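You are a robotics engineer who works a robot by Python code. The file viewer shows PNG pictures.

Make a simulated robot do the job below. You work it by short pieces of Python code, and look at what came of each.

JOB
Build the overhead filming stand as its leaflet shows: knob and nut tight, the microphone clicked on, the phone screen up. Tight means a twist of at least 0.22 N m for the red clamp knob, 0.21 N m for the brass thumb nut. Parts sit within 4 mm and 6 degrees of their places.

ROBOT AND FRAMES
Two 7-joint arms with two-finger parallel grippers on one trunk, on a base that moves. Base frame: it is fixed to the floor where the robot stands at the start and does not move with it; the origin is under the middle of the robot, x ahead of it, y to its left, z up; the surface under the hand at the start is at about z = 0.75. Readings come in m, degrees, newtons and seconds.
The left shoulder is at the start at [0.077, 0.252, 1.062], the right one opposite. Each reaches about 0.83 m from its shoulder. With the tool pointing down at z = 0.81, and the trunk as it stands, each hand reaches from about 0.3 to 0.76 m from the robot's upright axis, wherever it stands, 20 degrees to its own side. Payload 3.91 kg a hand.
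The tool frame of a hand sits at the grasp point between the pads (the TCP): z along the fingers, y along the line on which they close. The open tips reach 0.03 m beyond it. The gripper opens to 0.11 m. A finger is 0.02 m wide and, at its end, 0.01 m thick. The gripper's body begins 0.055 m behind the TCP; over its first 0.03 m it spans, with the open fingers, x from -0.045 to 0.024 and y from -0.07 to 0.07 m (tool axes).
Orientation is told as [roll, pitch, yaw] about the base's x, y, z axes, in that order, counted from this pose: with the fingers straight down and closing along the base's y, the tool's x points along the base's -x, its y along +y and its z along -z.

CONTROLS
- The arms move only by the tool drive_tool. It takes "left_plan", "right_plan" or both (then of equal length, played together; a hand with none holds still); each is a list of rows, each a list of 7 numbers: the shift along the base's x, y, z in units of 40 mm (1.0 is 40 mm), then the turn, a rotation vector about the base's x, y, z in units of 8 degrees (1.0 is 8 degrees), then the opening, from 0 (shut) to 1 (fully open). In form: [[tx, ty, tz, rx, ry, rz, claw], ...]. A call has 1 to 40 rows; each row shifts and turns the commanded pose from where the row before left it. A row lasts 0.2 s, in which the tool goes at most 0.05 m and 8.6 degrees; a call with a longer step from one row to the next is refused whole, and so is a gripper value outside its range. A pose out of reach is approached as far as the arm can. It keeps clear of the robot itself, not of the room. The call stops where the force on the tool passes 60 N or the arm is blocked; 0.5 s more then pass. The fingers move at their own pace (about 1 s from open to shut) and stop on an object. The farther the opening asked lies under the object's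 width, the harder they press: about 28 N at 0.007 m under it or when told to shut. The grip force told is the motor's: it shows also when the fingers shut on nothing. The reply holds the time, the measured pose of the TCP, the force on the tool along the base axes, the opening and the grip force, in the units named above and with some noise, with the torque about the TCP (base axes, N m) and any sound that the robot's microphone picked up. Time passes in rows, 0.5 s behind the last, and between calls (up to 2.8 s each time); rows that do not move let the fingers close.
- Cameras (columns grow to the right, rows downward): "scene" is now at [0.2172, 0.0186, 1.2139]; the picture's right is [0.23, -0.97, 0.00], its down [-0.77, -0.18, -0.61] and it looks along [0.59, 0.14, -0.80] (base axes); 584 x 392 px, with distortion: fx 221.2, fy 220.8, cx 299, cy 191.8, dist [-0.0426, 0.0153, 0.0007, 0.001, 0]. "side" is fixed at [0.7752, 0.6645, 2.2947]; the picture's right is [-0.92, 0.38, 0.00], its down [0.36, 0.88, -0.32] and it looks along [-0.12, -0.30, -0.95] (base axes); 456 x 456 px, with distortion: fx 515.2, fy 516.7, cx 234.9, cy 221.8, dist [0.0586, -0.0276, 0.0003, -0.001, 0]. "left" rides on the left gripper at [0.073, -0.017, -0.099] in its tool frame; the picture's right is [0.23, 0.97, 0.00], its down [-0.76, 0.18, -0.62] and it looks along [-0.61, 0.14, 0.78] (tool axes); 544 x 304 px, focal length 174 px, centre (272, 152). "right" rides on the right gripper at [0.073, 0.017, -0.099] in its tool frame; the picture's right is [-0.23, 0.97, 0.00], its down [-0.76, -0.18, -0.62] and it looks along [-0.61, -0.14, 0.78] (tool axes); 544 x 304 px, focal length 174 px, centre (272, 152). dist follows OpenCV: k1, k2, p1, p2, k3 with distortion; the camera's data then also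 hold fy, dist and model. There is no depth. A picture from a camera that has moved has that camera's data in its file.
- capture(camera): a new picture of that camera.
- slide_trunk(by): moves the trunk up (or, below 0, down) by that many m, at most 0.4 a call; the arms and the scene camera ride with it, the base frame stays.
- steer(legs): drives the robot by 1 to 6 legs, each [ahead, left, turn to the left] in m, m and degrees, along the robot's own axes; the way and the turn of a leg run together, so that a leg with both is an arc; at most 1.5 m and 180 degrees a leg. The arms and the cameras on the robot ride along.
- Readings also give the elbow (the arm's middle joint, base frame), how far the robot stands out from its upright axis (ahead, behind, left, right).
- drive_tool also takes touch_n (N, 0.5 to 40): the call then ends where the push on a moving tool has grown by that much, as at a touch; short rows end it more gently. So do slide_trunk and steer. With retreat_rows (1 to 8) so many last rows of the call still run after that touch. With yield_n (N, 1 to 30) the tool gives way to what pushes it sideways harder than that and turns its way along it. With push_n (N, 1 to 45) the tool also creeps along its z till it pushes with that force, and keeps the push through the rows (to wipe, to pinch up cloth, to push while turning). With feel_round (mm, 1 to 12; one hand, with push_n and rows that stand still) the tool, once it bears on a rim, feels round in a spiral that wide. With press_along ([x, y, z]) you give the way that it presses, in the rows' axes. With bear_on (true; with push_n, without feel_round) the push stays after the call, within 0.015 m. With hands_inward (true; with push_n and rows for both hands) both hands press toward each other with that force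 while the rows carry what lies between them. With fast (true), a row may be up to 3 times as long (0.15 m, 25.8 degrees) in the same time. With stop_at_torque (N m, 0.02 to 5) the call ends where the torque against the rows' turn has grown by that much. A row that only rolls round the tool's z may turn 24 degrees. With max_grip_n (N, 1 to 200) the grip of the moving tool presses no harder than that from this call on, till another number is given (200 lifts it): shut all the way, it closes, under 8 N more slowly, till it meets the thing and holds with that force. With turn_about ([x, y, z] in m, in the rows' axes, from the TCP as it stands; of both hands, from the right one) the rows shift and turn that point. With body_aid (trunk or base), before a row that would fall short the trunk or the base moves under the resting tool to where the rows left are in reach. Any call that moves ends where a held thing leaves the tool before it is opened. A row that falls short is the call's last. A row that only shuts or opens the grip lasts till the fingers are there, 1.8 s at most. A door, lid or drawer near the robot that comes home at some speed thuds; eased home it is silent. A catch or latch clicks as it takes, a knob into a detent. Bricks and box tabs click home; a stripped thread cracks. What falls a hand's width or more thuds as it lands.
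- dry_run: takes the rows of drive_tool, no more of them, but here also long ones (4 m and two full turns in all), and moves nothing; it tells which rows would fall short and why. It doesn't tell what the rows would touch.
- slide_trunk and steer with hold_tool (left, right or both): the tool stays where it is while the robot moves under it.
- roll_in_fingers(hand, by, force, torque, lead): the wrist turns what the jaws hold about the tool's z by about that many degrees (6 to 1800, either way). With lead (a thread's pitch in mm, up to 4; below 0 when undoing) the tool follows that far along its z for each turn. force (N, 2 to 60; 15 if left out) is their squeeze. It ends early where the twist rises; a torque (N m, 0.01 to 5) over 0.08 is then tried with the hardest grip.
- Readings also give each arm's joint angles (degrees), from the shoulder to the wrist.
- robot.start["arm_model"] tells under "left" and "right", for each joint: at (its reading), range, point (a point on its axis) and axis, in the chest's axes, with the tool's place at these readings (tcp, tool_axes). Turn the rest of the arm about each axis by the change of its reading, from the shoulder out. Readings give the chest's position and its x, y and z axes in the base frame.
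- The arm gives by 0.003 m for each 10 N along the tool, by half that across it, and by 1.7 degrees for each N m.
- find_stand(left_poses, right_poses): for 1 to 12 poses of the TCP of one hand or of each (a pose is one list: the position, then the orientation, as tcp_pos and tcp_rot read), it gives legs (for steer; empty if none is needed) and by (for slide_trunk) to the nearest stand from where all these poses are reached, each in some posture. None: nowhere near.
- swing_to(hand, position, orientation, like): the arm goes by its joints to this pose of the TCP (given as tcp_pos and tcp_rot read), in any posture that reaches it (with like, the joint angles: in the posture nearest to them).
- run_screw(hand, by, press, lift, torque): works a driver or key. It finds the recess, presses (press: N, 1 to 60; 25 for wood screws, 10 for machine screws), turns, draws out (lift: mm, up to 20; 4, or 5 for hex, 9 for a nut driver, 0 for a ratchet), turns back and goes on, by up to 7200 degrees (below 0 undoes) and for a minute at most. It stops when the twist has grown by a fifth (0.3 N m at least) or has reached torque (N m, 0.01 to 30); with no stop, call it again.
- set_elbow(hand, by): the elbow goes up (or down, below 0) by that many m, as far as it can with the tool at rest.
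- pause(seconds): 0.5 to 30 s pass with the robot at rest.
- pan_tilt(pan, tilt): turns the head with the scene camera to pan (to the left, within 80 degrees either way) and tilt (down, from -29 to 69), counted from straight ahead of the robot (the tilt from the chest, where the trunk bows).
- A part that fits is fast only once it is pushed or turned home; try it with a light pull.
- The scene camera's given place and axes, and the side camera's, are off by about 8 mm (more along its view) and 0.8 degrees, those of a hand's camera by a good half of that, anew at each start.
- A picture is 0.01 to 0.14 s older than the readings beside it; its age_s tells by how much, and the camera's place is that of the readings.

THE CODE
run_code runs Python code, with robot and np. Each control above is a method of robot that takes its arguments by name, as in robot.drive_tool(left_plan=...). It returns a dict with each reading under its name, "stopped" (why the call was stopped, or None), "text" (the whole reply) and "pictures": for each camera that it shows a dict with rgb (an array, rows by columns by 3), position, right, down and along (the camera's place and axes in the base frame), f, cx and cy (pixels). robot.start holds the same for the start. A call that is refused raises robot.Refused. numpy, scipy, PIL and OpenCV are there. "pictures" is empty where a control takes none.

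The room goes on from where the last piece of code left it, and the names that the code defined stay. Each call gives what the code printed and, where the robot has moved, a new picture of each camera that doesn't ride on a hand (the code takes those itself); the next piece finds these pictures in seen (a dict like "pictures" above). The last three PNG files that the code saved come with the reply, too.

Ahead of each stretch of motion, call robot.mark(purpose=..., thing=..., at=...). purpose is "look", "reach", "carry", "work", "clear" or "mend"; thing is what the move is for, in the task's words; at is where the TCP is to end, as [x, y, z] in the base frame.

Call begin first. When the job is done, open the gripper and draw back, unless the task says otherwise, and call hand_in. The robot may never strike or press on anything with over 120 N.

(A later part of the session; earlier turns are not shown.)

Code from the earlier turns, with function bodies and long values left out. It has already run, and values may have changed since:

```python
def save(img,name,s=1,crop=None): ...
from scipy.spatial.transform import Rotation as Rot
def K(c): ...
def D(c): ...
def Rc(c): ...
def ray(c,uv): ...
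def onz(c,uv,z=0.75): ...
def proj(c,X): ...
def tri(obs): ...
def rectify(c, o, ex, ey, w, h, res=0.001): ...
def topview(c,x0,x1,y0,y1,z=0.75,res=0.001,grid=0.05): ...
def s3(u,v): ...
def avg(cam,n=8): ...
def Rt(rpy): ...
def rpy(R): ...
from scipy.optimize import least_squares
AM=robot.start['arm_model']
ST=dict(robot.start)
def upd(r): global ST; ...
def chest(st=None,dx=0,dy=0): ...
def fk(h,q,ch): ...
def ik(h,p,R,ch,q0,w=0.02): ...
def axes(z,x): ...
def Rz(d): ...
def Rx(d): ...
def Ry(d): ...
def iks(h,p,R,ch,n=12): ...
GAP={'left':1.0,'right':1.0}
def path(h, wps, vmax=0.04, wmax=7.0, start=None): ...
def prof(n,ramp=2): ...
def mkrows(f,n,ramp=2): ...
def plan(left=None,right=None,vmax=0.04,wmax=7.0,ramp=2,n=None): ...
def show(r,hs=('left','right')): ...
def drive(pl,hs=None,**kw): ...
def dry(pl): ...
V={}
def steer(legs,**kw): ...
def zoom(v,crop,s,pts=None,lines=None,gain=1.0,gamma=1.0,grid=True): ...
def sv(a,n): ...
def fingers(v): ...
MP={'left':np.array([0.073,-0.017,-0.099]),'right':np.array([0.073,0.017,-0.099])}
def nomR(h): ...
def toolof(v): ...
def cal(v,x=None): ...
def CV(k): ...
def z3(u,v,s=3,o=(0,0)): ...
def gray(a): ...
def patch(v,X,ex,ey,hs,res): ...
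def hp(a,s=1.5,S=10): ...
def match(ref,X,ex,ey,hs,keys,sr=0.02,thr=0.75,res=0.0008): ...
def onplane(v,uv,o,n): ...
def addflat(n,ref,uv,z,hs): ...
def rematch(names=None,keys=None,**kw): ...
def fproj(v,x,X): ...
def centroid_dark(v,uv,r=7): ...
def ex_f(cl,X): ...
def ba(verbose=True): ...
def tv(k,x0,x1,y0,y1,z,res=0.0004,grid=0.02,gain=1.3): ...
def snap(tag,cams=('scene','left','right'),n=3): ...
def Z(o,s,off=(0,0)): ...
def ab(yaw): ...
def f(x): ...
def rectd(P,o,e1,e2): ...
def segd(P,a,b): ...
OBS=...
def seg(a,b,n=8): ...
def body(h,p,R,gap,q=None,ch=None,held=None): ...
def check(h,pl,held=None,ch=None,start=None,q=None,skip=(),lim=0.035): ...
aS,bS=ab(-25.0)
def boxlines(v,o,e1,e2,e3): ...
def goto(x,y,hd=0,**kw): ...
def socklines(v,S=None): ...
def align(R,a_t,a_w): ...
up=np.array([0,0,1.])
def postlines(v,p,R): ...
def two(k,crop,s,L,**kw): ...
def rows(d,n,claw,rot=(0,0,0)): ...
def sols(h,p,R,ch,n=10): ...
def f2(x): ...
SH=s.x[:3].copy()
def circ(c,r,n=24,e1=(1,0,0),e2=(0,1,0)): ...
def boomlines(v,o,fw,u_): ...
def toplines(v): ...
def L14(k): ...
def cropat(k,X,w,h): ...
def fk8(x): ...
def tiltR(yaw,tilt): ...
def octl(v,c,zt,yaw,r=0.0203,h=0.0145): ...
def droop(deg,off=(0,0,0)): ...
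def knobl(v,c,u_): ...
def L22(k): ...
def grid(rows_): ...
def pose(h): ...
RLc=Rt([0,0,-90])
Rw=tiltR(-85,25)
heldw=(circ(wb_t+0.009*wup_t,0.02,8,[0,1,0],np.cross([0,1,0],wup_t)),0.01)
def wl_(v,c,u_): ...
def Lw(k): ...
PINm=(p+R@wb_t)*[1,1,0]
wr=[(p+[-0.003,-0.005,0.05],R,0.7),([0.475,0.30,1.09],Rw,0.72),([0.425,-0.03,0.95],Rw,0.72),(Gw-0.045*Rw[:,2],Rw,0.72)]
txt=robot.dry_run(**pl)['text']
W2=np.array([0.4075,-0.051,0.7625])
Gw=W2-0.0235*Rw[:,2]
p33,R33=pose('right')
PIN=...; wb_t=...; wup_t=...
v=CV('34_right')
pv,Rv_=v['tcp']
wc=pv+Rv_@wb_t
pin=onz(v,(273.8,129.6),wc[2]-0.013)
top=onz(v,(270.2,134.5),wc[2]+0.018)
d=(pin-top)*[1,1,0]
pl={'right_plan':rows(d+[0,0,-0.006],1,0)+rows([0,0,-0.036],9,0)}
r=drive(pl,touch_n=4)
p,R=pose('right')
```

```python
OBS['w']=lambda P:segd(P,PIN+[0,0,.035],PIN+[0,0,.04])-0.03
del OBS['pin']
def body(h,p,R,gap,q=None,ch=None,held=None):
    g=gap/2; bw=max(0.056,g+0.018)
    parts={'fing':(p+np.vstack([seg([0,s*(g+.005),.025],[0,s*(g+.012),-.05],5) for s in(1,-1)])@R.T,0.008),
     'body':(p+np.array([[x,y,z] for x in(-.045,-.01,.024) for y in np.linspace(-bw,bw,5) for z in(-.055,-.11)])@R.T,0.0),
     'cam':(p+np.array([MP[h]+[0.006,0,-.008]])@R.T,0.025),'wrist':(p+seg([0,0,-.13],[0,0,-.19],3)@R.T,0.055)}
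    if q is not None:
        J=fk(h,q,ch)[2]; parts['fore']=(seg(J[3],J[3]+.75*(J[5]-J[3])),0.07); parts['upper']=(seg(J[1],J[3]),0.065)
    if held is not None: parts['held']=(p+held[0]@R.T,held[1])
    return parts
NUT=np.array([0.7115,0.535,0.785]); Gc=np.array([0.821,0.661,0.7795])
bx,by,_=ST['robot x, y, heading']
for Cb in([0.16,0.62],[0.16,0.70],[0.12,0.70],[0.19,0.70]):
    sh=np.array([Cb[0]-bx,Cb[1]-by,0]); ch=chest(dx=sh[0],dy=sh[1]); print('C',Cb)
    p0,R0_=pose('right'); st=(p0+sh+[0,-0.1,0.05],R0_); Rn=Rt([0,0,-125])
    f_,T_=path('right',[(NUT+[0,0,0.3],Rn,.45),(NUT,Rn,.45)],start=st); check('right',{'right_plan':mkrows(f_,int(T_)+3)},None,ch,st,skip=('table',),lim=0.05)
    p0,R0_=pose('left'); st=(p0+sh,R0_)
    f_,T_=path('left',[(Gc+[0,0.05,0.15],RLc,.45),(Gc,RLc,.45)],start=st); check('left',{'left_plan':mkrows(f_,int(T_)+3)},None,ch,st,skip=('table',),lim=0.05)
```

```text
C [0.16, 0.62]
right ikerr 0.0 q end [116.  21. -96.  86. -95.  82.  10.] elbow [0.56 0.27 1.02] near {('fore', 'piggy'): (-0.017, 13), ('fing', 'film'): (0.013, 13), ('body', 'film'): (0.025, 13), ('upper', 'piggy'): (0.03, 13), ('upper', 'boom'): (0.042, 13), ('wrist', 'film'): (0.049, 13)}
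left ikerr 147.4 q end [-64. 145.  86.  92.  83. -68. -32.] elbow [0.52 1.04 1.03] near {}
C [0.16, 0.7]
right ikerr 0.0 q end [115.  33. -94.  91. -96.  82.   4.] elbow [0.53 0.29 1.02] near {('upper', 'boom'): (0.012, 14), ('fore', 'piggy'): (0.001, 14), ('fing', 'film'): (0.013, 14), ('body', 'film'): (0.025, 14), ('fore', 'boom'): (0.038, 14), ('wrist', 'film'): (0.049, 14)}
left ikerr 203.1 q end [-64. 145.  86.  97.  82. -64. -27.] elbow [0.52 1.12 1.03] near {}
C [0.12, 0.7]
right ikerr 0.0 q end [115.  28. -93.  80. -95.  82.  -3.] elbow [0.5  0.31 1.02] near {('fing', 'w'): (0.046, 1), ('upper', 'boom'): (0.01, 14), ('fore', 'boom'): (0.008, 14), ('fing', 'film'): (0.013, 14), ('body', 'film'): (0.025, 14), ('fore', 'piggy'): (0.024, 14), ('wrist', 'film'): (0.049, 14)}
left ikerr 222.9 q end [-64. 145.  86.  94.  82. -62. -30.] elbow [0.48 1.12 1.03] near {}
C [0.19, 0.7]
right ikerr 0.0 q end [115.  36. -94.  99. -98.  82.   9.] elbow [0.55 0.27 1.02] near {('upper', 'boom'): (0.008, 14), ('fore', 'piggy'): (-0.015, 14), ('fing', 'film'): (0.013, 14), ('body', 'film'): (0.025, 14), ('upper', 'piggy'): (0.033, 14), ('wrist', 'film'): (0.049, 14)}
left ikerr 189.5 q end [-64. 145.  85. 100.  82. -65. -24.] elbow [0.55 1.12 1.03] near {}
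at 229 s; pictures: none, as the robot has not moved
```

```python
def ik_el(h,p,R,ch,q0,ez):
    lo,hi=np.array(AM[h]['range']).T
    def f(q):
        a,b,J=fk(h,q,ch)
        return np.r_[(a-p)*1000,Rot.from_matrix(b@R.T).as_rotvec()*300,(J[3][2]-ez)*100,0.003*(q-q0)]
    s=least_squares(f,np.clip(q0,lo+2.1,hi-2.1),bounds=(lo+2,hi-2))
    return s.x,np.linalg.norm(s.fun[:6])
def near(h,p,R,q,ch,gap=.05,lim=.06,skip=('table',),held=None):
    o={}
    for n,(Pp,rad) in body(h,p,R,gap,q,ch,held).items():
        for k,fn in OBS.items():
            if k in skip: continue
            d=fn(Pp).min()-rad
            if d<lim: o[n+'-'+k]=round(float(d),3)
    return o
for Cb in([0.16,0.62],[0.16,0.70]):
    ch=chest(dx=Cb[0]-bx,dy=Cb[1]-by); print('C',Cb)
    for ez in(1.08,1.14,1.2):
        q,e=ik_el('right',NUT,Rt([0,0,-125]),ch,np.array([130,20,-110,85,-70,70,10.]),ez); print(' R',q.round(0),round(e,1),fk('right',q,ch)[2][3].round(2),near('right',NUT,Rt([0,0,-125]),q,ch))
    for ez in(0.92,1.0,1.08):
        q,e=ik_el('left',Gc,RLc,ch,np.array([110,20,80,60,90,-85,-80.]),ez); print(' L',q.round(0),round(e,1),fk('left',q,ch)[2][3].round(2),near('left',Gc,RLc,q,ch))
    for ez in(0.9,1.0,1.1,1.2):
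      for tl in(0,30):
        Rn=tiltR(70,tl); pn=np.array([0.7115,0.535,0.76])-0.024*Rn[:,2]
        q,e=ik_el('left',pn,Rn,ch,np.array([110,20,80,60,90,-85,80.]),ez); print(' Lnut',tl,q.round(0),round(e,1),fk('left',q,ch)[2][3].round(2),near('left',pn,Rn,q,ch))
```

```text
C [0.16, 0.62]
 R [ 128.   18. -113.   86.  -83.   69.   10.] 0.0 [0.56 0.29 1.08] {'fing-film': 0.013, 'body-film': 0.025, 'wrist-film': 0.049, 'fore-piggy': 0.002, 'upper-piggy': 0.055, 'upper-boom': 0.047}
 R [ 140.   11. -132.   86.  -66.   55.    5.] 0.0 [0.56 0.32 1.14] {'fing-film': 0.013, 'body-film': 0.025, 'wrist-film': 0.049, 'fore-piggy': 0.035, 'upper-boom': 0.055}
 R [ 147.    3. -145.   86.  -49.   46.   -3.] 0.2 [0.55 0.36 1.18] {'fing-film': 0.013, 'body-film': 0.025, 'wrist-film': 0.049}
 L [  95.  -18.   -9.   37.    0. -101.  -70.] 0.5 [0.53 0.76 0.94] {'fore-post': 0.059, 'fore-boom': -0.012, 'fore-w': 0.006, 'upper-boom': 0.039, 'upper-w': 0.048}
 L [111.  -2. -83.  36.  77. -86. -52.] 0.0 [0.56 0.83 1.  ] {'fore-boom': 0.01, 'fore-w': 0.02, 'upper-boom': 0.06}
 L [ 129.  -10. -145.   36.  143.  -66.  -59.] 0.2 [0.56 0.8  1.07] {'fore-boom': -0.004, 'fore-w': -0.007, 'upper-boom': 0.047, 'upper-w': 0.033}
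 Lnut 0 [  88.  -17.  -44.   59.   29. -109.  120.] 0.0 [0.51 0.75 0.9 ] {'fing-film': 0.019, 'body-film': 0.021, 'wrist-film': 0.049, 'fore-post': -0.018, 'fore-boom': -0.01, 'fore-knob': 0.023, 'fore-w': 0.004}
 Lnut 30 [ 91.   1. -54.  64.  72. -87. 121.] 0.0 [0.53 0.85 0.9 ] {'fing-film': 0.02, 'body-film': 0.038, 'fore-boom': 0.019, 'fore-w': 0.036}
 Lnut 0 [112.  -7. -89.  59.  80. -86. 136.] 0.0 [0.56 0.8  1.  ] {'fing-film': 0.019, 'body-film': 0.021, 'wrist-film': 0.049, 'fore-post': 0.015, 'fore-boom': -0.056, 'fore-knob': 0.02, 'fore-w': -0.043, 'upper-boom': 0.037, 'upper-w': 0.04}
 Lnut 30 [112.   7. -95.  64. 110. -63. 120.] 0.0 [0.57 0.88 1.  ] {'fing-film': 0.02, 'body-film': 0.038, 'fore-boom': 0.007, 'fore-w': 0.02}
 Lnut 0 [ 133.  -14. -128.   59.  123.  -63.  131.] 0.0 [0.55 0.77 1.1 ] {'fing-film': 0.019, 'body-film': 0.021, 'wrist-film': 0.049, 'fore-post': 0.005, 'fore-boom': -0.038, 'fore-knob': 0.001, 'fore-w': -0.072, 'upper-boom': 0.048, 'upper-w': 0.022}
 Lnut 30 [ 133.   -3. -135.   64.  160.  -46.   99.] 0.0 [0.57 0.83 1.1 ] {'fing-film': 0.02, 'body-film': 0.038, 'fore-boom': -0.012, 'fore-w': -0.012}
 Lnut 0 [ 141.  -21. -145.   59.  146.  -55.  122.] 1.0 [0.53 0.73 1.13] {'fing-film': 0.019, 'body-film': 0.021, 'wrist-film': 0.049, 'fore-post': -0.006, 'fore-boom': -0.023, 'fore-knob': -0.013, 'fore-w': -0.06, 'upper-w': 0.029}
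 Lnut 30 [ 134.   -3. -136.   65.  162.  -45.   98.] 1.2 [0.57 0.83 1.1 ] {'fing-film': 0.02, 'body-film': 0.038, 'fore-boom': -0.013, 'fore-w': -0.013}
C [0.16, 0.7]
 R [ 128.   30. -114.   91.  -85.   70.    4.] 0.0 [0.54 0.3  1.08] {'fing-film': 0.013, 'body-film': 0.025, 'wrist-film': 0.049, 'fore-piggy': 0.019, 'fore-boom': 0.047, 'upper-boom': 0.023}
 R [ 141.   23. -133.   91.  -70.   56.    1.] 0.0 [0.54 0.34 1.14] {'fing-film': 0.013, 'body-film': 0.025, 'wrist-film': 0.049, 'fore-piggy': 0.045, 'fore-boom': 0.056, 'upper-boom': 0.04}
 R [ 147.   16. -145.   91.  -58.   47.   -5.] 0.2 [0.54 0.37 1.17] {'fing-film': 0.013, 'body-film': 0.025, 'wrist-film': 0.049, 'fore-boom': 0.056, 'upper-boom': 0.053}
 L [108. -21. -46.  15.  39. -87. -59.] 13.1 [0.54 0.81 1.  ] {'fore-boom': -0.008, 'fore-w': 0.002, 'upper-boom': 0.054, 'upper-w': 0.054}
 L [112. -21. -71.  11.  66. -83. -58.] 12.7 [0.53 0.8  1.01] {'fore-boom': -0.014, 'fore-w': -0.004, 'upper-boom': 0.049, 'upper-w': 0.047}
 L [ 118.  -21. -127.   13.  124.  -77.  -58.] 12.8 [0.54 0.81 1.02] {'fore-boom': -0.011, 'fore-w': -0.002, 'upper-boom': 0.052, 'upper-w': 0.05}
 Lnut 0 [109. -21. -83.  41.  73. -87. 131.] 13.0 [0.53 0.8  0.99] {'fing-film': 0.019, 'body-film': 0.021, 'wrist-film': 0.049, 'fore-post': 0.005, 'fore-boom': -0.063, 'fore-knob': 0.013, 'fore-w': -0.046, 'upper-boom': 0.051, 'upper-w': 0.053}
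 Lnut 30 [ 87. -21. -31.  47.  43. -93. 111.] 0.1 [0.5  0.82 0.9 ] {'fing-film': 0.02, 'body-film': 0.038, 'fore-post': 0.054, 'fore-boom': 0.006, 'fore-w': 0.024}
 Lnut 0 [112. -21. -90.  40.  80. -84. 132.] 12.5 [0.53 0.8  1.01] {'fing-film': 0.019, 'body-film': 0.021, 'wrist-film': 0.049, 'fore-post': 0.006, 'fore-boom': -0.07, 'fore-knob': 0.011, 'fore-w': -0.053, 'upper-boom': 0.049, 'upper-w': 0.048}
 Lnut 30 [112.  -8. -96.  47. 112. -64. 118.] 0.0 [0.56 0.87 1.  ] {'fing-film': 0.02, 'body-film': 0.038, 'fore-boom': 0.002, 'fore-w': 0.015}
 Lnut 0 [115. -21. -96.  41.  88. -81. 132.] 12.9 [0.53 0.8  1.02] {'fing-film': 0.019, 'body-film': 0.021, 'wrist-film': 0.049, 'fore-post': 0.007, 'fore-boom': -0.075, 'fore-knob': 0.01, 'fore-w': -0.059, 'upper-boom': 0.048, 'upper-w': 0.046}
 Lnut 30 [ 128.  -16. -134.   47.  162.  -51.  102.] 0.5 [0.55 0.84 1.07] {'fing-film': 0.02, 'body-film': 0.038, 'fore-boom': -0.017, 'fore-w': -0.011}
 Lnut 0 [ 118.  -21. -102.   41.   95.  -78.  132.] 13.9 [0.54 0.8  1.03] {'fing-film': 0.019, 'body-film': 0.021, 'wrist-film': 0.049, 'fore-post': 0.007, 'fore-boom': -0.078, 'fore-knob': 0.009, 'fore-w': -0.063, 'upper-boom': 0.049, 'upper-w': 0.045}
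 Lnut 30 [ 129.  -15. -134.   48.  162.  -51.  102.] 2.0 [0.55 0.84 1.07] {'fing-film': 0.02, 'body-film': 0.038, 'fore-boom': -0.017, 'fore-w': -0.011}
at 229 s; pictures: none, as the robot has not moved
```

```python
def chest_at(x,y,hd):
    bx,by,bh=ST['robot x, y, heading']; cp,cR=chest(); Rr=Rz(hd-bh)
    return np.array([x,y,0])+Rr@(cp-[bx,by,0]),Rr@cR
def armclear(h,p,R,ch,q):
    o=near(h,p,R,q,ch,lim=.15); o={k:v for k,v in o.items() if k[:4] in('fore','uppe','wris') and k!='wrist-film'}
    k=min(o,key=o.get); return k,o[k]
for Cb in([0.19,0.60,0],[0.18,0.62,-10],[0.18,0.66,-10],[0.17,0.66,-15],[0.18,0.62,-20],[0.18,0.68,-20],[0.16,0.64,-25]):
    ch=chest_at(*Cb); tip=Rz(-Cb[2])@(SH+0.214*aS-[Cb[0],Cb[1],0]); knee=np.array([Cb[0],Cb[1],0])+Rz(Cb[2])@[0.15,0.14,0]
    q,e=ik_el('right',NUT,Rt([0,0,-125]),ch,np.array([130,20,-110,85,-70,70,10.]),1.2); s='R %s %.0f %s'%(fk('right',q,ch)[2][3].round(2),e,armclear('right',NUT,Rt([0,0,-125]),ch,q))
    for ez in(0.98,1.05):
        q,e=ik_el('left',Gc,RLc,ch,np.array([110,20,-80,60,90,-85,-60.]),ez); s+=' | L %s %.0f %s'%(q.round(0).astype(int),e,armclear('left',Gc,RLc,ch,q))
    print(Cb,'tip',tip[:2].round(2),'knee',knee[:2].round(2),s)
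```

```text
[0.19, 0.6, 0] tip [ 0.28 -0.19] knee [0.34 0.74] R [0.58 0.36 1.19] 0 ('fore-piggy', 0.063) | L [107   8 -78  56  72 -90 -43] 0 ('fore-boom', 0.043) | L [ 122    7 -110   56  101  -74  -42] 0 ('fore-boom', 0.041)
[0.18, 0.62, -10] tip [ 0.32 -0.16] knee [0.35 0.73] R [0.53 0.38 1.17] 0 ('fore-boom', 0.047) | L [107  22 -79  68  75 -90 -35] 0 ('fore-boom', 0.066) | L [ 122   21 -107   68   96  -74  -34] 0 ('fore-boom', 0.065)
[0.18, 0.66, -10] tip [ 0.33 -0.2 ] knee [0.35 0.77] R [0.53 0.39 1.17] 0 ('fore-boom', 0.046) | L [107  16 -79  63  74 -90 -35] 0 ('fore-boom', 0.068) | L [ 122   15 -108   63   98  -74  -33] 0 ('fore-boom', 0.067)
[0.17, 0.66, -15] tip [ 0.35 -0.17] knee [0.35 0.76] R [0.5  0.4  1.15] 1 ('fore-boom', 0.028) | L [107  24 -78  68  75 -90 -32] 0 ('fore-boom', 0.074) | L [ 122   23 -107   68   96  -74  -31] 0 ('fore-boom', 0.073)
[0.18, 0.62, -20] tip [ 0.34 -0.1 ] knee [0.37 0.7 ] R [0.49 0.38 1.13] 1 ('fore-boom', 0.019) | L [104  40 -77  83  76 -89 -28] 0 ('fore-boom', 0.084) | L [ 122   39 -105   83   92  -75  -27] 0 ('fore-boom', 0.084)
[0.18, 0.68, -20] tip [ 0.36 -0.16] knee [0.37 0.76] R [0.49 0.41 1.15] 1 ('fore-boom', 0.019) | L [106  31 -78  76  76 -89 -26] 0 ('fore-boom', 0.09) | L [ 122   30 -106   76   94  -74  -25] 0 ('fore-boom', 0.089)
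[0.16, 0.64, -25] tip [ 0.38 -0.08] knee [0.36 0.7 ] R [0.46 0.38 1.07] 4 ('fore-boom', -0.031) | L [103  43 -75  82  76 -89 -29] 0 ('fore-boom', 0.084) | L [ 122   43 -105   82   92  -75  -27] 0 ('fore-boom', 0.084)
at 229 s; pictures: none, as the robot has not moved
```

```python
Cb=[0.185,0.60,-6]; chC=chest_at(*Cb)
def moved(p,R,to):
    bx,by,bh=ST['robot x, y, heading']; Rr=Rz(to[2]-bh); return np.array([to[0],to[1],0])+Rr@(p-[bx,by,0]),Rr@R
def unmoved(p,R,to):
    bx,by,bh=ST['robot x, y, heading']; Rr=Rz(to[2]-bh); return np.array([bx,by,0])+Rr.T@(p-[to[0],to[1],0]),Rr.T@R
Rn=Rt([0,0,-100])
ph,Rh=unmoved(np.array([0.70,0.53,1.12]),Rn,Cb); print(ph)
p,R=pose('right'); GAP['right']=0.7
pl=plan(right=[(p+[-0.002,-0.003,0.05],R,0.7),(ph,Rh,0.45)],vmax=0.04); pl['right_plan']=rows([0,0,0],1,0.7)+pl['right_plan']
dry(pl); pe,Re,qe=check('right',pl)
st=moved(pe,Re,Cb)
for zm in(0.97,0.90):
    f_,T_=path('right',[(NUT*[1,1,0]+[0,0,zm],Rn,.45)],start=st); p2,R2,q2=check('right',{'right_plan':mkrows(f_,int(T_)+3)},None,chC,st,qe,skip=('table','film'),lim=0.06)
    q3,e=ik_el('right',p2,R2,chC,q2,fk('right',q2,chC)[2][3][2]+0.13); print('   raised',q3.round(0),fk('right',q3,chC)[2][3].round(2))
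    f_,T_=path('right',[(NUT,Rn,.45)],start=(p2,R2)); check('right',{'right_plan':mkrows(f_,int(T_)+3)},None,chC,(p2,R2),q3,skip=('table','film'),lim=0.06)
# left: joint-space swing
qL=np.array(ST['left_joint angles']); Hc=Gc+[-0.03,0.13,0.17]
qT,e=ik_el('left',Hc,RLc,chC,np.array([110,20,-80,60,90,-85,-40.]),1.08); print(qT.round(0),e)
for u in np.linspace(0,1,7):
    q=qL+(qT-qL)*u; p_,R_,J=fk('left',q,chC); print(p_.round(2),R_[:,2].round(2),J[3].round(2),near('left',p_,R_,q,chC))
```

```text
[0.581  0.5141 1.12  ]
{'right_plan': 11} every row is in reach
right ikerr 0.0 q end [144.   7. -77.  69. -74. 111. -18.] elbow [0.45 0.26 1.19] near {('fing', 'boom'): (0.03, 0), ('fing', 'w'): (0.004, 0), ('fing', 'knob'): (0.031, 7)}
right ikerr 0.0 q end [131.  11. -84.  81. -83.  98. -15.] elbow [0.56 0.27 1.11] near {('fore', 'piggy'): (0.053, 5)}
   raised [ 158.    4. -124.   81.  -48.   71.  -27.] [0.51 0.31 1.24]
right ikerr 0.0 q end [ 142.   -1. -134.   82.  -58.   52.  -22.] elbow [0.56 0.33 1.15] near {('fore', 'piggy'): (0.043, 6)}
right ikerr 0.0 q end [125.  12. -88.  84. -88.  93. -14.] elbow [0.56 0.27 1.07] near {('fore', 'piggy'): (0.014, 7), ('upper', 'piggy'): (0.052, 7)}
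   raised [ 151.    4. -125.   84.  -55.   65.  -23.] [0.54 0.31 1.2 ]
right ikerr 0.0 q end [ 140.    0. -132.   82.  -61.   54.  -20.] elbow [0.56 0.33 1.14] near {('fore', 'piggy'): (0.037, 4)}
[ 126.   41.  -81.   85.   92. -101.  -39.] 0.0001031113604578437
[0.68 1.03 1.12] [-0. -0. -1.] [0.4  1.11 1.21] {}
[0.65 1.12 1.07] [ 0.03 -0.13 -0.99] [0.35 1.15 1.16] {}
[0.64 1.13 0.99] [ 0.02 -0.28 -0.96] [0.35 1.17 1.08] {}
[0.68 1.08 0.92] [-0.03 -0.39 -0.92] [0.38 1.16 1.02] {}
[0.73 0.99 0.89] [-0.1  -0.4  -0.91] [0.45 1.12 0.99] {}
[0.77 0.88 0.91] [-0.12 -0.26 -0.96] [0.53 1.07 1.01] {}
[0.79 0.79 0.95] [-0. -0. -1.] [0.58 1.01 1.08] {}
at 229 s; pictures: scene, side
```

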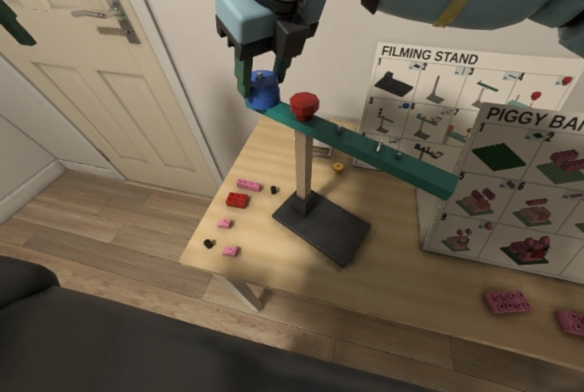

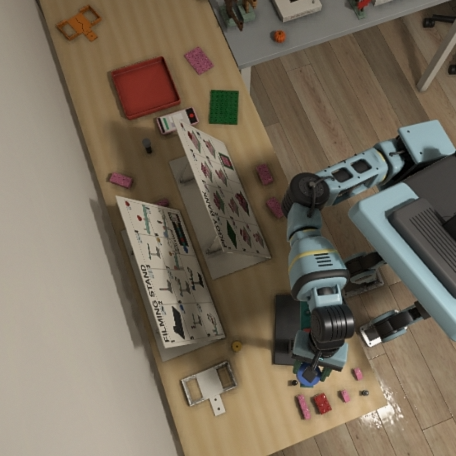

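```python
Rn=Rt([0,0,-52]); ph,Rh=unmoved(np.array([0.71,0.535,1.12]),Rn,Cb)
pl=plan(right=[(p+[-0.002,-0.003,0.055],R,0.7),(ph,Rh,0.45)],vmax=0.04); pl['right_plan']=rows([0,0,0],1,0.7)+pl['right_plan']
txt=robot.dry_run(**pl)['text']; print(txt); pe,Re,qe=check('right',pl)
if txt.startswith('every'):
    robot.mark(purpose='clear',thing='second blue counterweight',at=ph.tolist())
    r=drive(pl)
    snap('35',('right','scene'))
    robot.mark(purpose='reach',thing='brass thumb nut',at=NUT.tolist())
    r=goto(*Cb)
    snap('36',('right','scene','left','side'))
    save(V['36_right'],'a.png',3,(0,0,544,220))
```

```text
every row is in reach
right ikerr 0.0 q end [143.   5. -75.  65. -77. 113. -68.] elbow [0.45 0.28 1.18] near {('fing', 'boom'): (0.03, 0), ('fing', 'w'): (0.004, 0), ('fing', 'knob'): (0.03, 10)}
t 233.1 stopped: None base [0.0615, 0.5299, -0.0] trunk [-0.323, 0.192]
  right [0.5898, 0.5186, 1.1186] [0.3, 0.1, -46.3] F [0.3, 0.0, 0.4] T [0.03, 0.02, 0.02] gap 0.0497 0.2 q [147.3, 6.1, -83.1, 66.1, -70.3, 107.8, -69.1] el [0.4389, 0.2697, 1.2036]
  + right joints allow a turn about the tool's z of : [250.0, -100.0]
t 238.9 stopped: stopped in leg 1: the robot was blocked (the scanner: something stands in the base's way); the commanded pose is now the measured one base [0.1822, 0.5861, -5.5] trunk [-0.322, 0.192]
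  left [0.676, 1.0235, 1.121] [-0.2, 0.0, -95.8] F [0.2, -0.2, -0.2] T [0.01, 0.0, 0.02] gap 0.0544 0.0 q [10.6, 118.2, 40.7, 87.0, 116.3, -106.0, -74.5] el [0.3943, 1.103, 1.2155]
  right [0.7053, 0.5279, 1.1198] [0.3, 0.1, -51.9] F [0.9, 0.8, 0.6] T [0.0, -0.01, -0.02] gap 0.0497 0.1 q [147.3, 6.0, -83.1, 66.1, -70.3, 107.8, -68.9] el [0.5346, 0.2954, 1.205]
  + stops so far : 1
  + stopped in leg 1 : the robot was blocked (the scanner: something stands in the base's way); the commanded pose is now the measured one
at 239 s; pictures: scene, side, a.png
```

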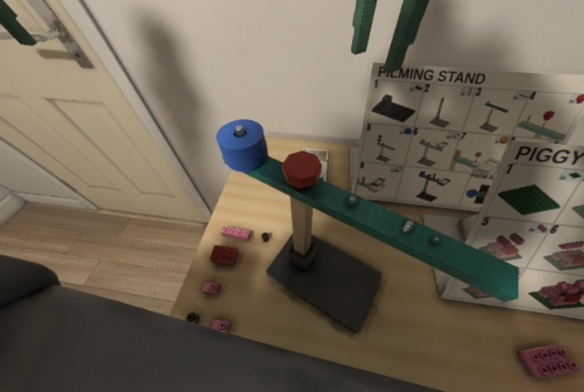

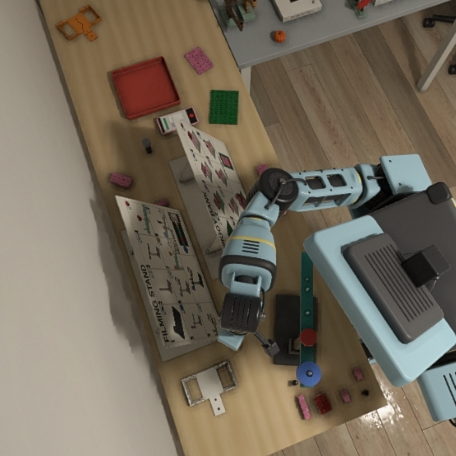

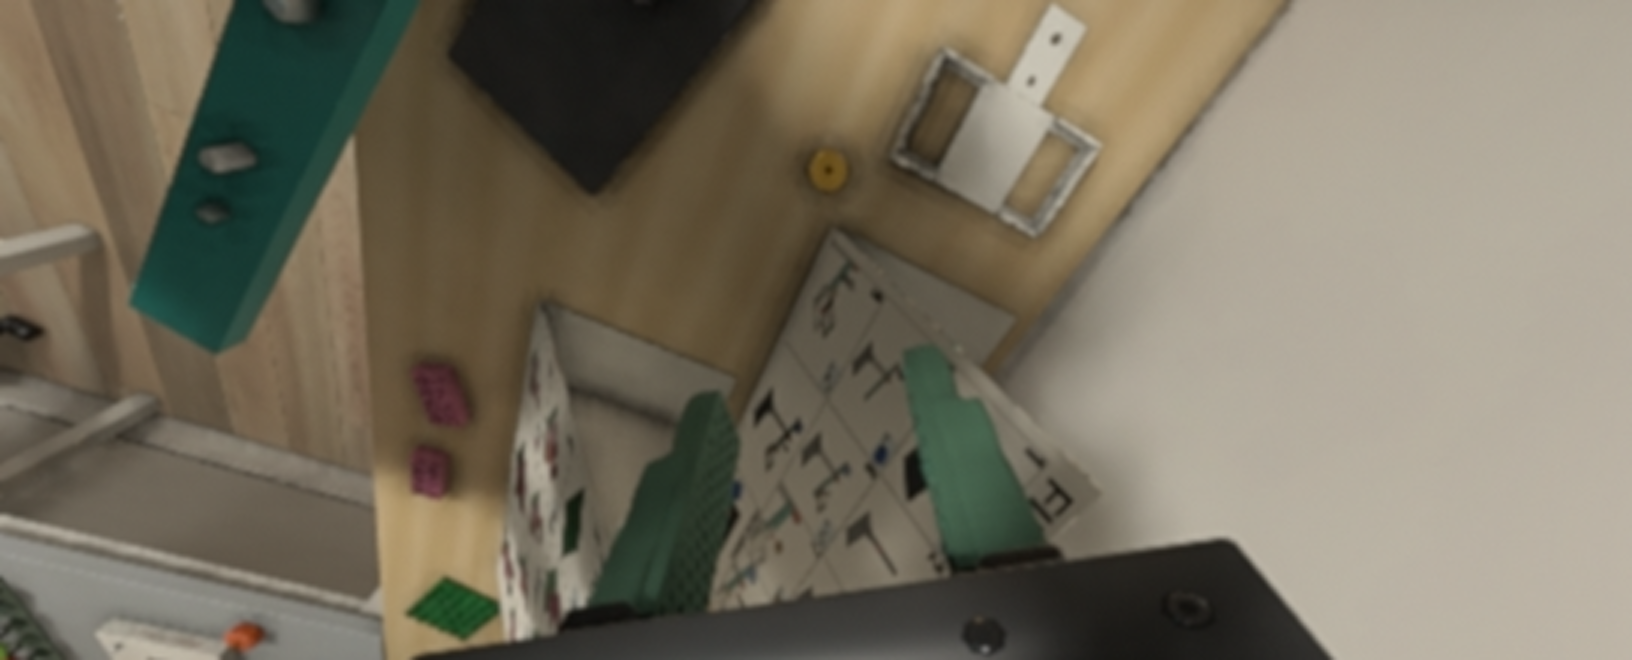

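```python
for k in('36_right','36_scene','35_right'):
    pass
print('nut',tri([(CV('36_right'),z3(828,170)),(CV('10_left'),z3(922,314)),(CV('29_scene'),z3(620,692,6,(235,50))),(CV('17_left'),z3(884,403))]))
pl=plan(right=[([0.7115,0.535,0.95],Rn,0.45)],vmax=0.04); dry(pl); check('right',pl,skip=('table',),lim=.06)
r=drive(pl)
r=upd(robot.set_elbow(hand='right',by=0.13)); show(r,['right'])
snap('37',('right',))
pl=plan(right=[(NUT+[0,0,0.04],Rn,0.45),(NUT,Rn,0.45)],vmax=0.03); dry(pl); check('right',pl,skip=('table',),lim=.06)
sv(grid([[tv('37_right',0.68,0.91,0.50,0.71,0.755,0.0003,gain=1.1),tv('36_right',0.68,0.91,0.50,0.71,0.755,0.0003,gain=1.1)]]),'a.png')
```

```text
nut (array([0.7102, 0.5351, 0.7666]), [array([-0. ,  0.2]), array([0.6, 0.3]), array([0.3, 0.6]), array([-0.2,  0.2])])
{'right_plan': 7} every row is in reach
right ikerr 0.0 q end [133.  10. -91.  81. -80.  93. -63.] elbow [0.56 0.27 1.12] near {('cam', 'w'): (0.054, 6), ('fore', 'piggy'): (0.054, 6)}
t 240.7 stopped: None base [0.1822, 0.5861, -5.5] trunk [-0.322, 0.192]
  right [0.7143, 0.5331, 0.9495] [0.3, 0.1, -51.9] F [-0.1, -0.5, 0.1] T [0.0, -0.01, 0.01] gap 0.0497 0.0 q [132.2, 10.1, -89.9, 80.4, -80.8, 93.1, -62.9] el [0.5589, 0.2705, 1.1135]
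  + right joints allow a turn about the tool's z of : [240.0, -110.0]
  + stops so far : 1
t 242.5 stopped: None base [0.1822, 0.5861, -5.5] trunk [-0.322, 0.192]
  right [0.7146, 0.5333, 0.9497] [0.1, 0.0, -51.9] F [0.0, 0.0, 0.5] T [0.01, 0.01, 0.01] gap 0.0497 0.1 q [159.7, -0.6, -130.9, 80.1, -41.1, 65.5, -78.5] el [0.5076, 0.323, 1.247]
  + stops so far : 1
{'right_plan': 8} every row is in reach
right ikerr 0.0 q end [ 145.   -6. -140.   80.  -49.   49.  -74.] elbow [0.55 0.35 1.16] near {('cam', 'w'): (0.055, 1), ('body', 'film'): (0.026, 7), ('fing', 'film'): (0.041, 7), ('wrist', 'film'): (0.049, 7), ('fore', 'piggy'): (0.056, 7)}
at 242 s; pictures: scene, side, a.png
```

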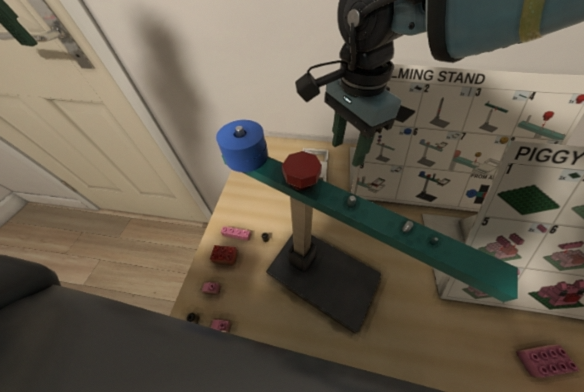

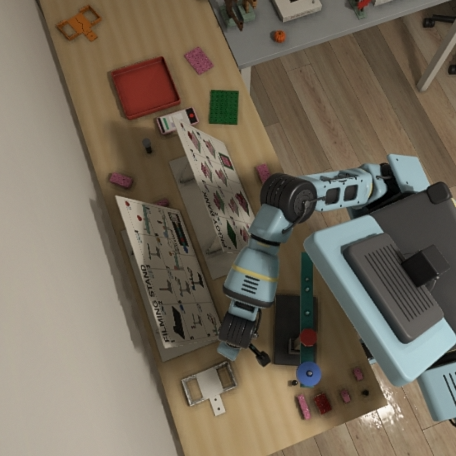

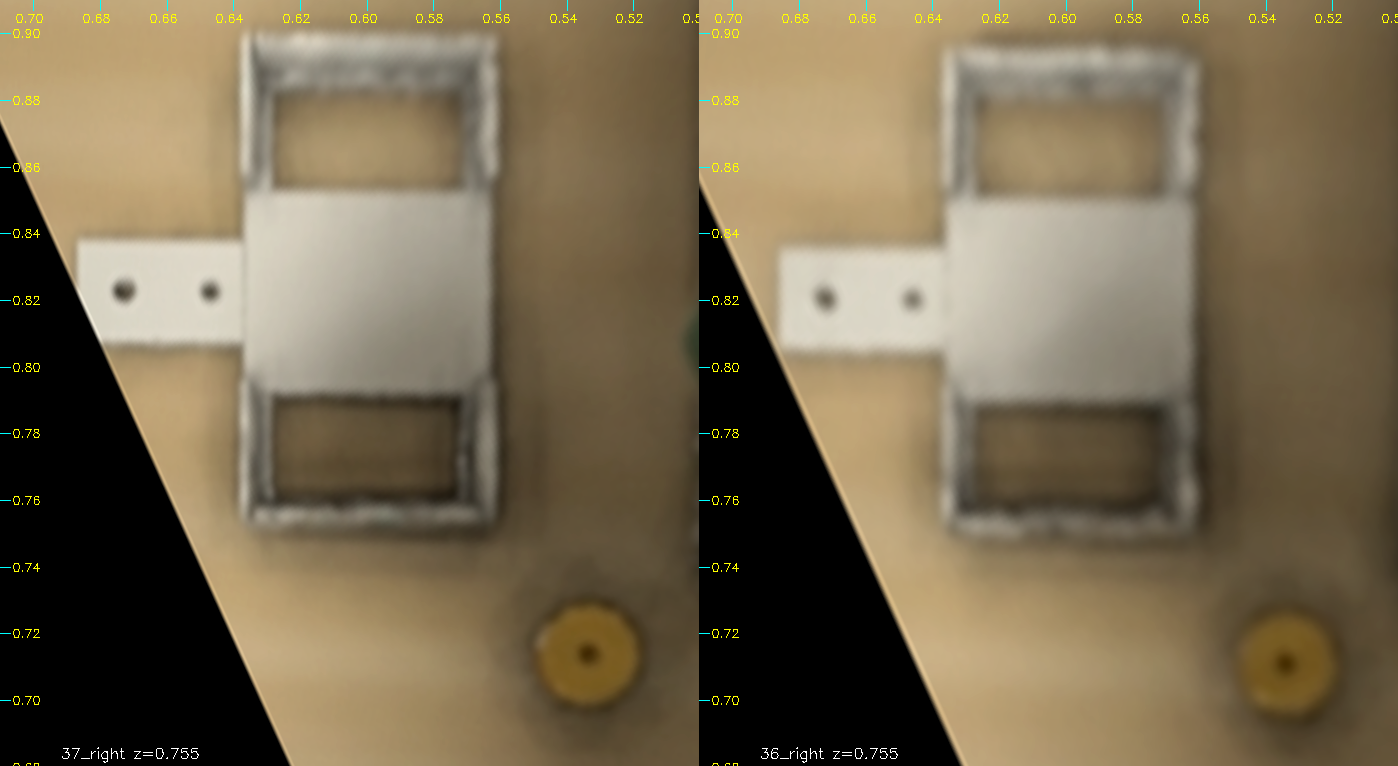

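```python
def cyl(v,c,r,h): return [proj(v,circ(np.array(c)+[0,0,z],r)) for z in(0,h)]
def studs(v,o): return cyl(v,o+0.06*aS,.004,.013)+cyl(v,o+0.12*aS,.003,.018)+cyl(v,o+0.145*aS,.0025,.008)
O=SH+[0,0,0.0175]-0.002*aS
a=two('36_right',(50,0,120,90),10,studs(CV('36_right'),O)+boomlines(CV('36_right'),O-[0,0,.016],aS,up),gamma=.6)
b=two('36_scene',(340,185,450,255),7,studs(CV('36_scene'),O)+boomlines(CV('36_scene'),O-[0,0,.016],aS,up),gamma=.6)
c=zoom(V['29_scene'],(325,152,352,178),20,gamma=.8); d=zoom(V['2_scene'],(131,160,158,186),20,gamma=.8)
sv(grid([[a],[b]]),'a.png'); sv(grid([[c,d]]),'b.png')
```

```text
at 242 s; pictures: a.png, b.png
```

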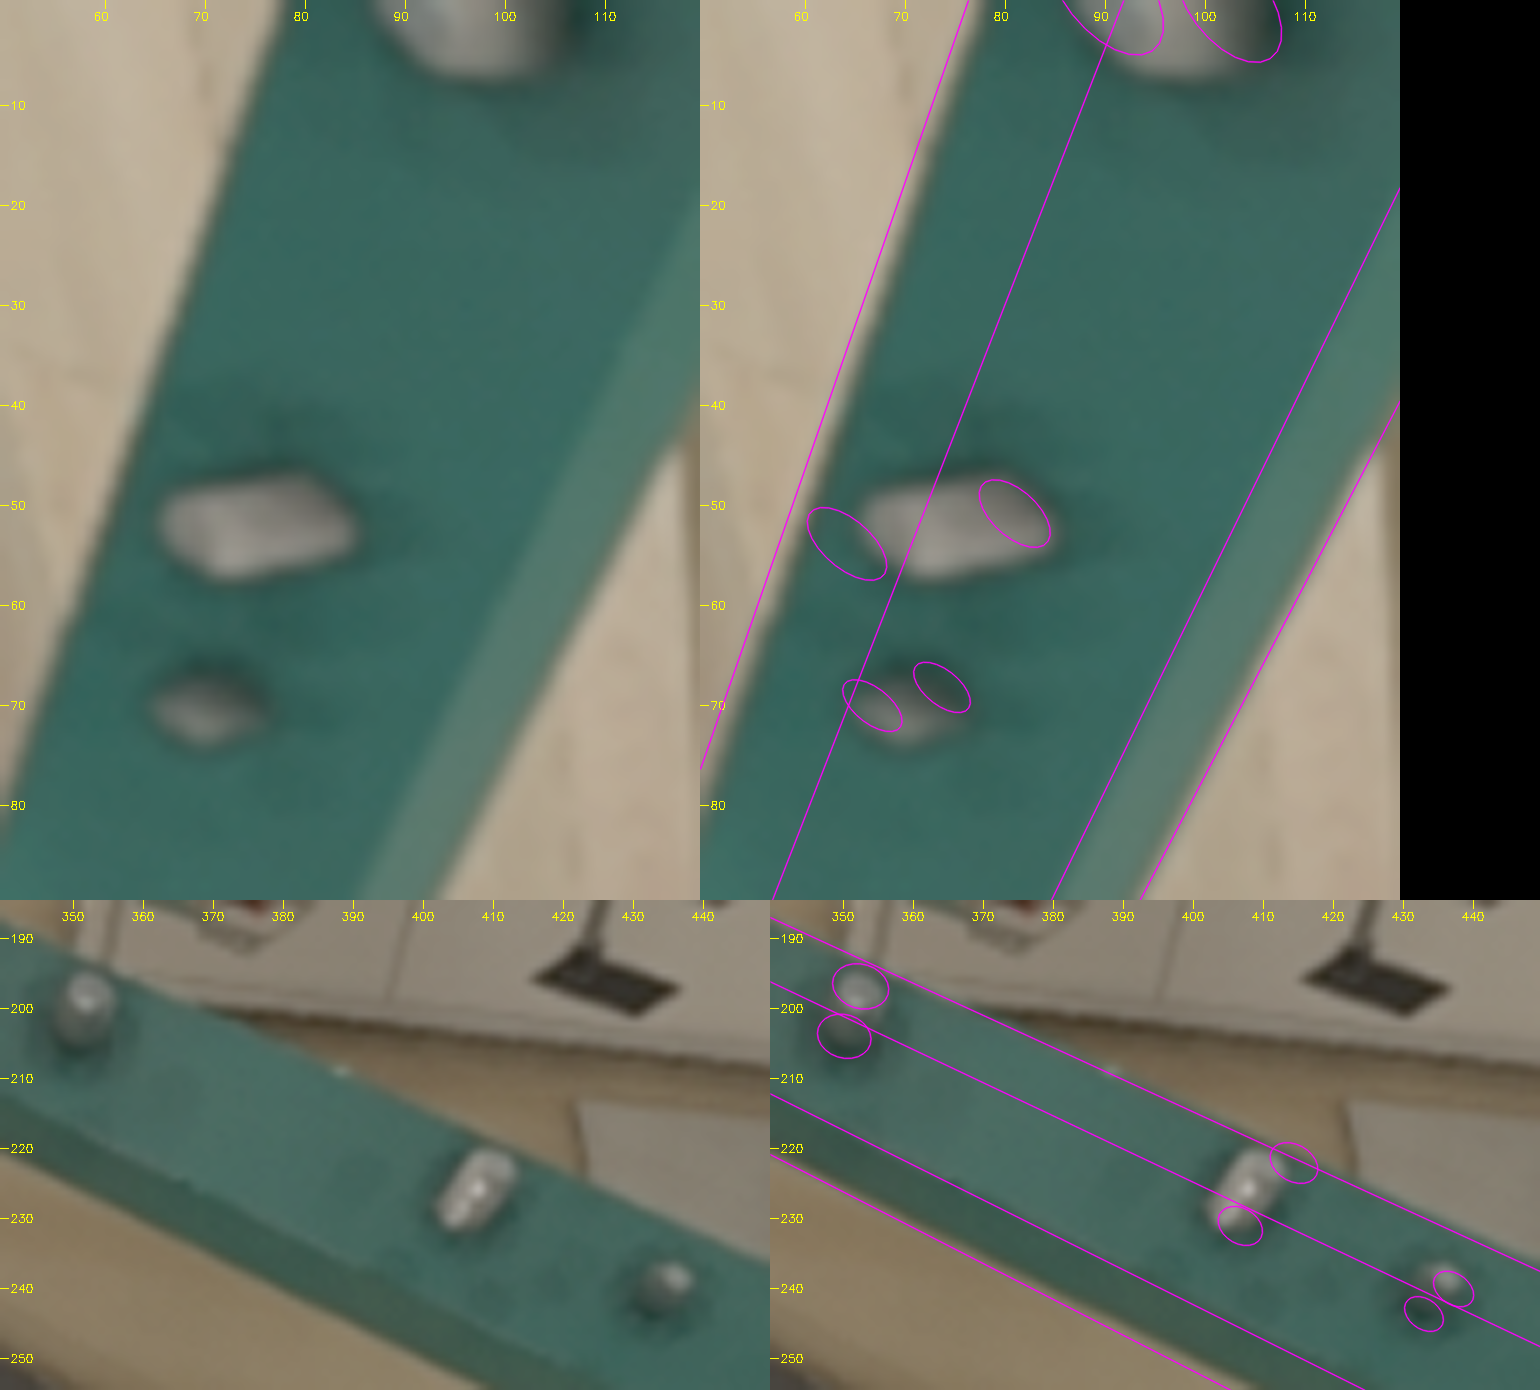

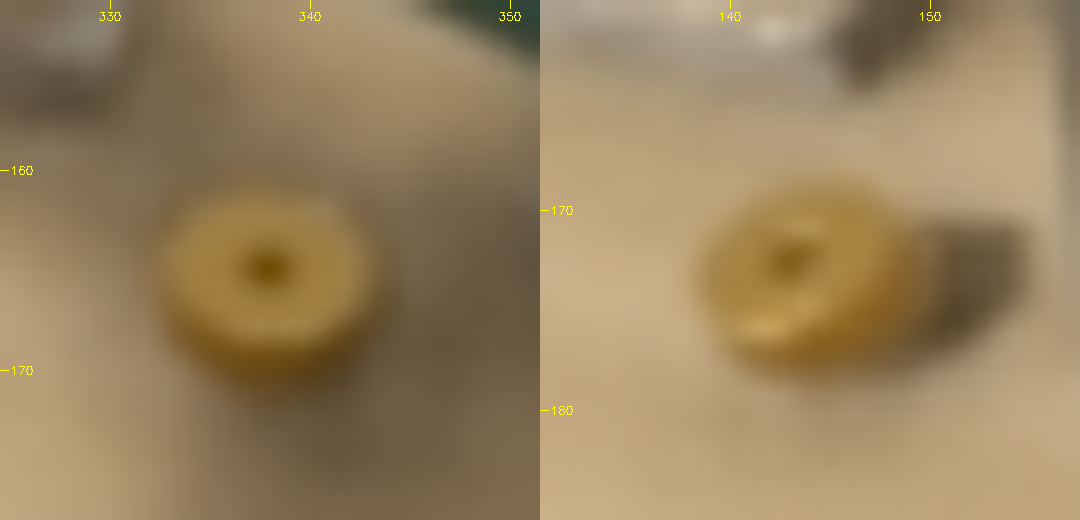

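```python
NUT=np.array([0.711,0.5352,0.7845])
pl=plan(right=[(NUT+[0,0,0.035],Rn,0.45)],vmax=0.03)
r=drive(pl)
snap('38',('right','side')); p,R=pose('right'); print(p,V['38_right']['tcp'][0]); print(near('right',p,R,np.array(ST['right_joint angles']),chest()))
def nutl(v,c,zt=0.7666): return [proj(v,circ([c[0],c[1],z],r)) for z,r in((zt,.0145),(zt-.01,.0145),(zt,.003))]
sv(two('38_right',cropat('38_right',NUT-[0,0,.02],80,70),10,nutl(CV('38_right'),NUT),gamma=.7),'a.png')
```

```text
t 244.2 stopped: None base [0.1822, 0.5861, -5.5] trunk [-0.322, 0.192]
  right [0.7079, 0.535, 0.8188] [0.1, 0.0, -51.9] F [0.5, -0.5, 0.1] T [-0.01, -0.01, 0.02] gap 0.0497 0.1 q [142.5, 1.4, -127.8, 82.5, -61.2, 58.7, -67.6] el [0.5557, 0.3129, 1.1571]
  + right joints allow a turn about the tool's z of : [250.0, -110.0]
  + stops so far : 1
[0.7084 0.5352 0.8191] [0.7089 0.5354 0.8194]
{'fing-film': 0.052, 'body-film': 0.041, 'fore-piggy': 0.047}
at 244 s; pictures: scene, side, a.png
```

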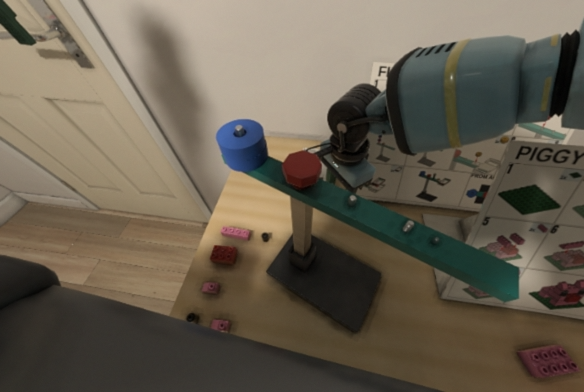

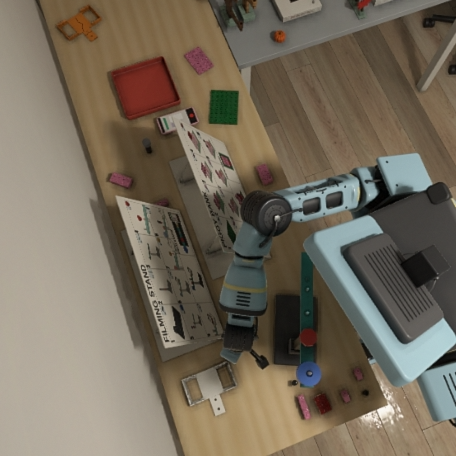

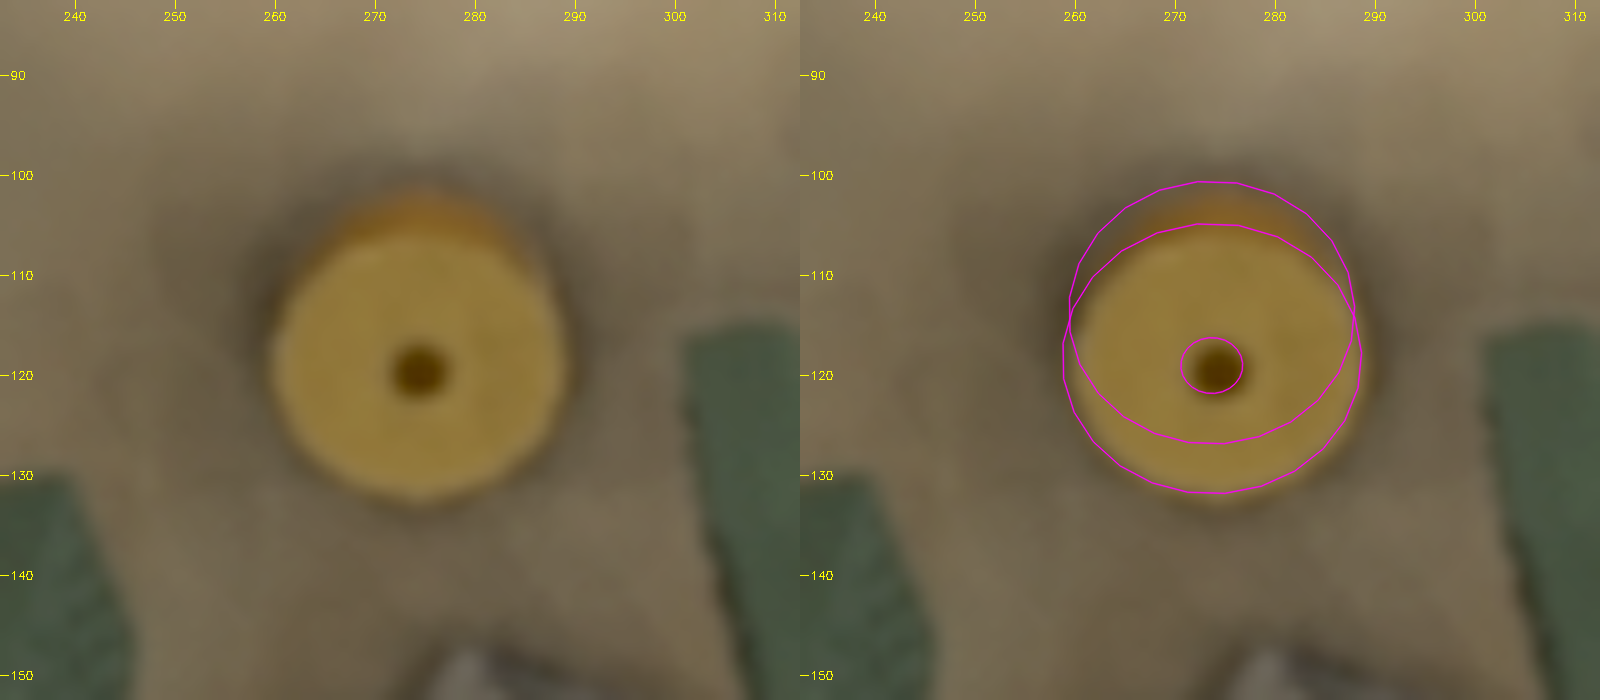

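```python
v=CV('38_right'); pv,Rv_=v['tcp']; nc=onz(v,(274.5,119.6),0.7666); d=nc-pv; d[2]=0.7845-p[2]; print(nc,d)
pl={'right_plan':rows(d*[1,1,0]+[0,0,d[2]*.4],1,0.45)+rows([0,0,d[2]*.6],2,0.45)+rows([0,0,0],1,0.0)}
r=drive(pl)
snap('39',('right',)); p,R=pose('right'); pv,Rv_=V['39_right']['tcp']; print(p,pv)
sv(two('39_right',(230,95,310,165),10,nutl(CV('39_right'),pv,pv[2]-0.018),gamma=.7),'a.png')
```

```text
[0.712  0.535  0.7666] [ 0.003  -0.0004 -0.0346]
t 245.9 stopped: None base [0.1822, 0.5861, -5.5] trunk [-0.322, 0.192]
  right [0.7114, 0.5356, 0.7837] [0.1, 0.0, -51.9] F [-0.3, 1.2, -0.6] T [0.04, 0.02, 0.01] gap 0.0269 28.1 q [137.5, 0.7, -128.1, 80.0, -64.8, 57.2, -67.0] el [0.5591, 0.3149, 1.128]
  + right joints allow a turn about the tool's z of : [250.0, -110.0]
  + stops so far : 1
[0.7121 0.536  0.7836] [0.7128 0.5363 0.7835]
at 246 s; pictures: scene, side, a.png
```

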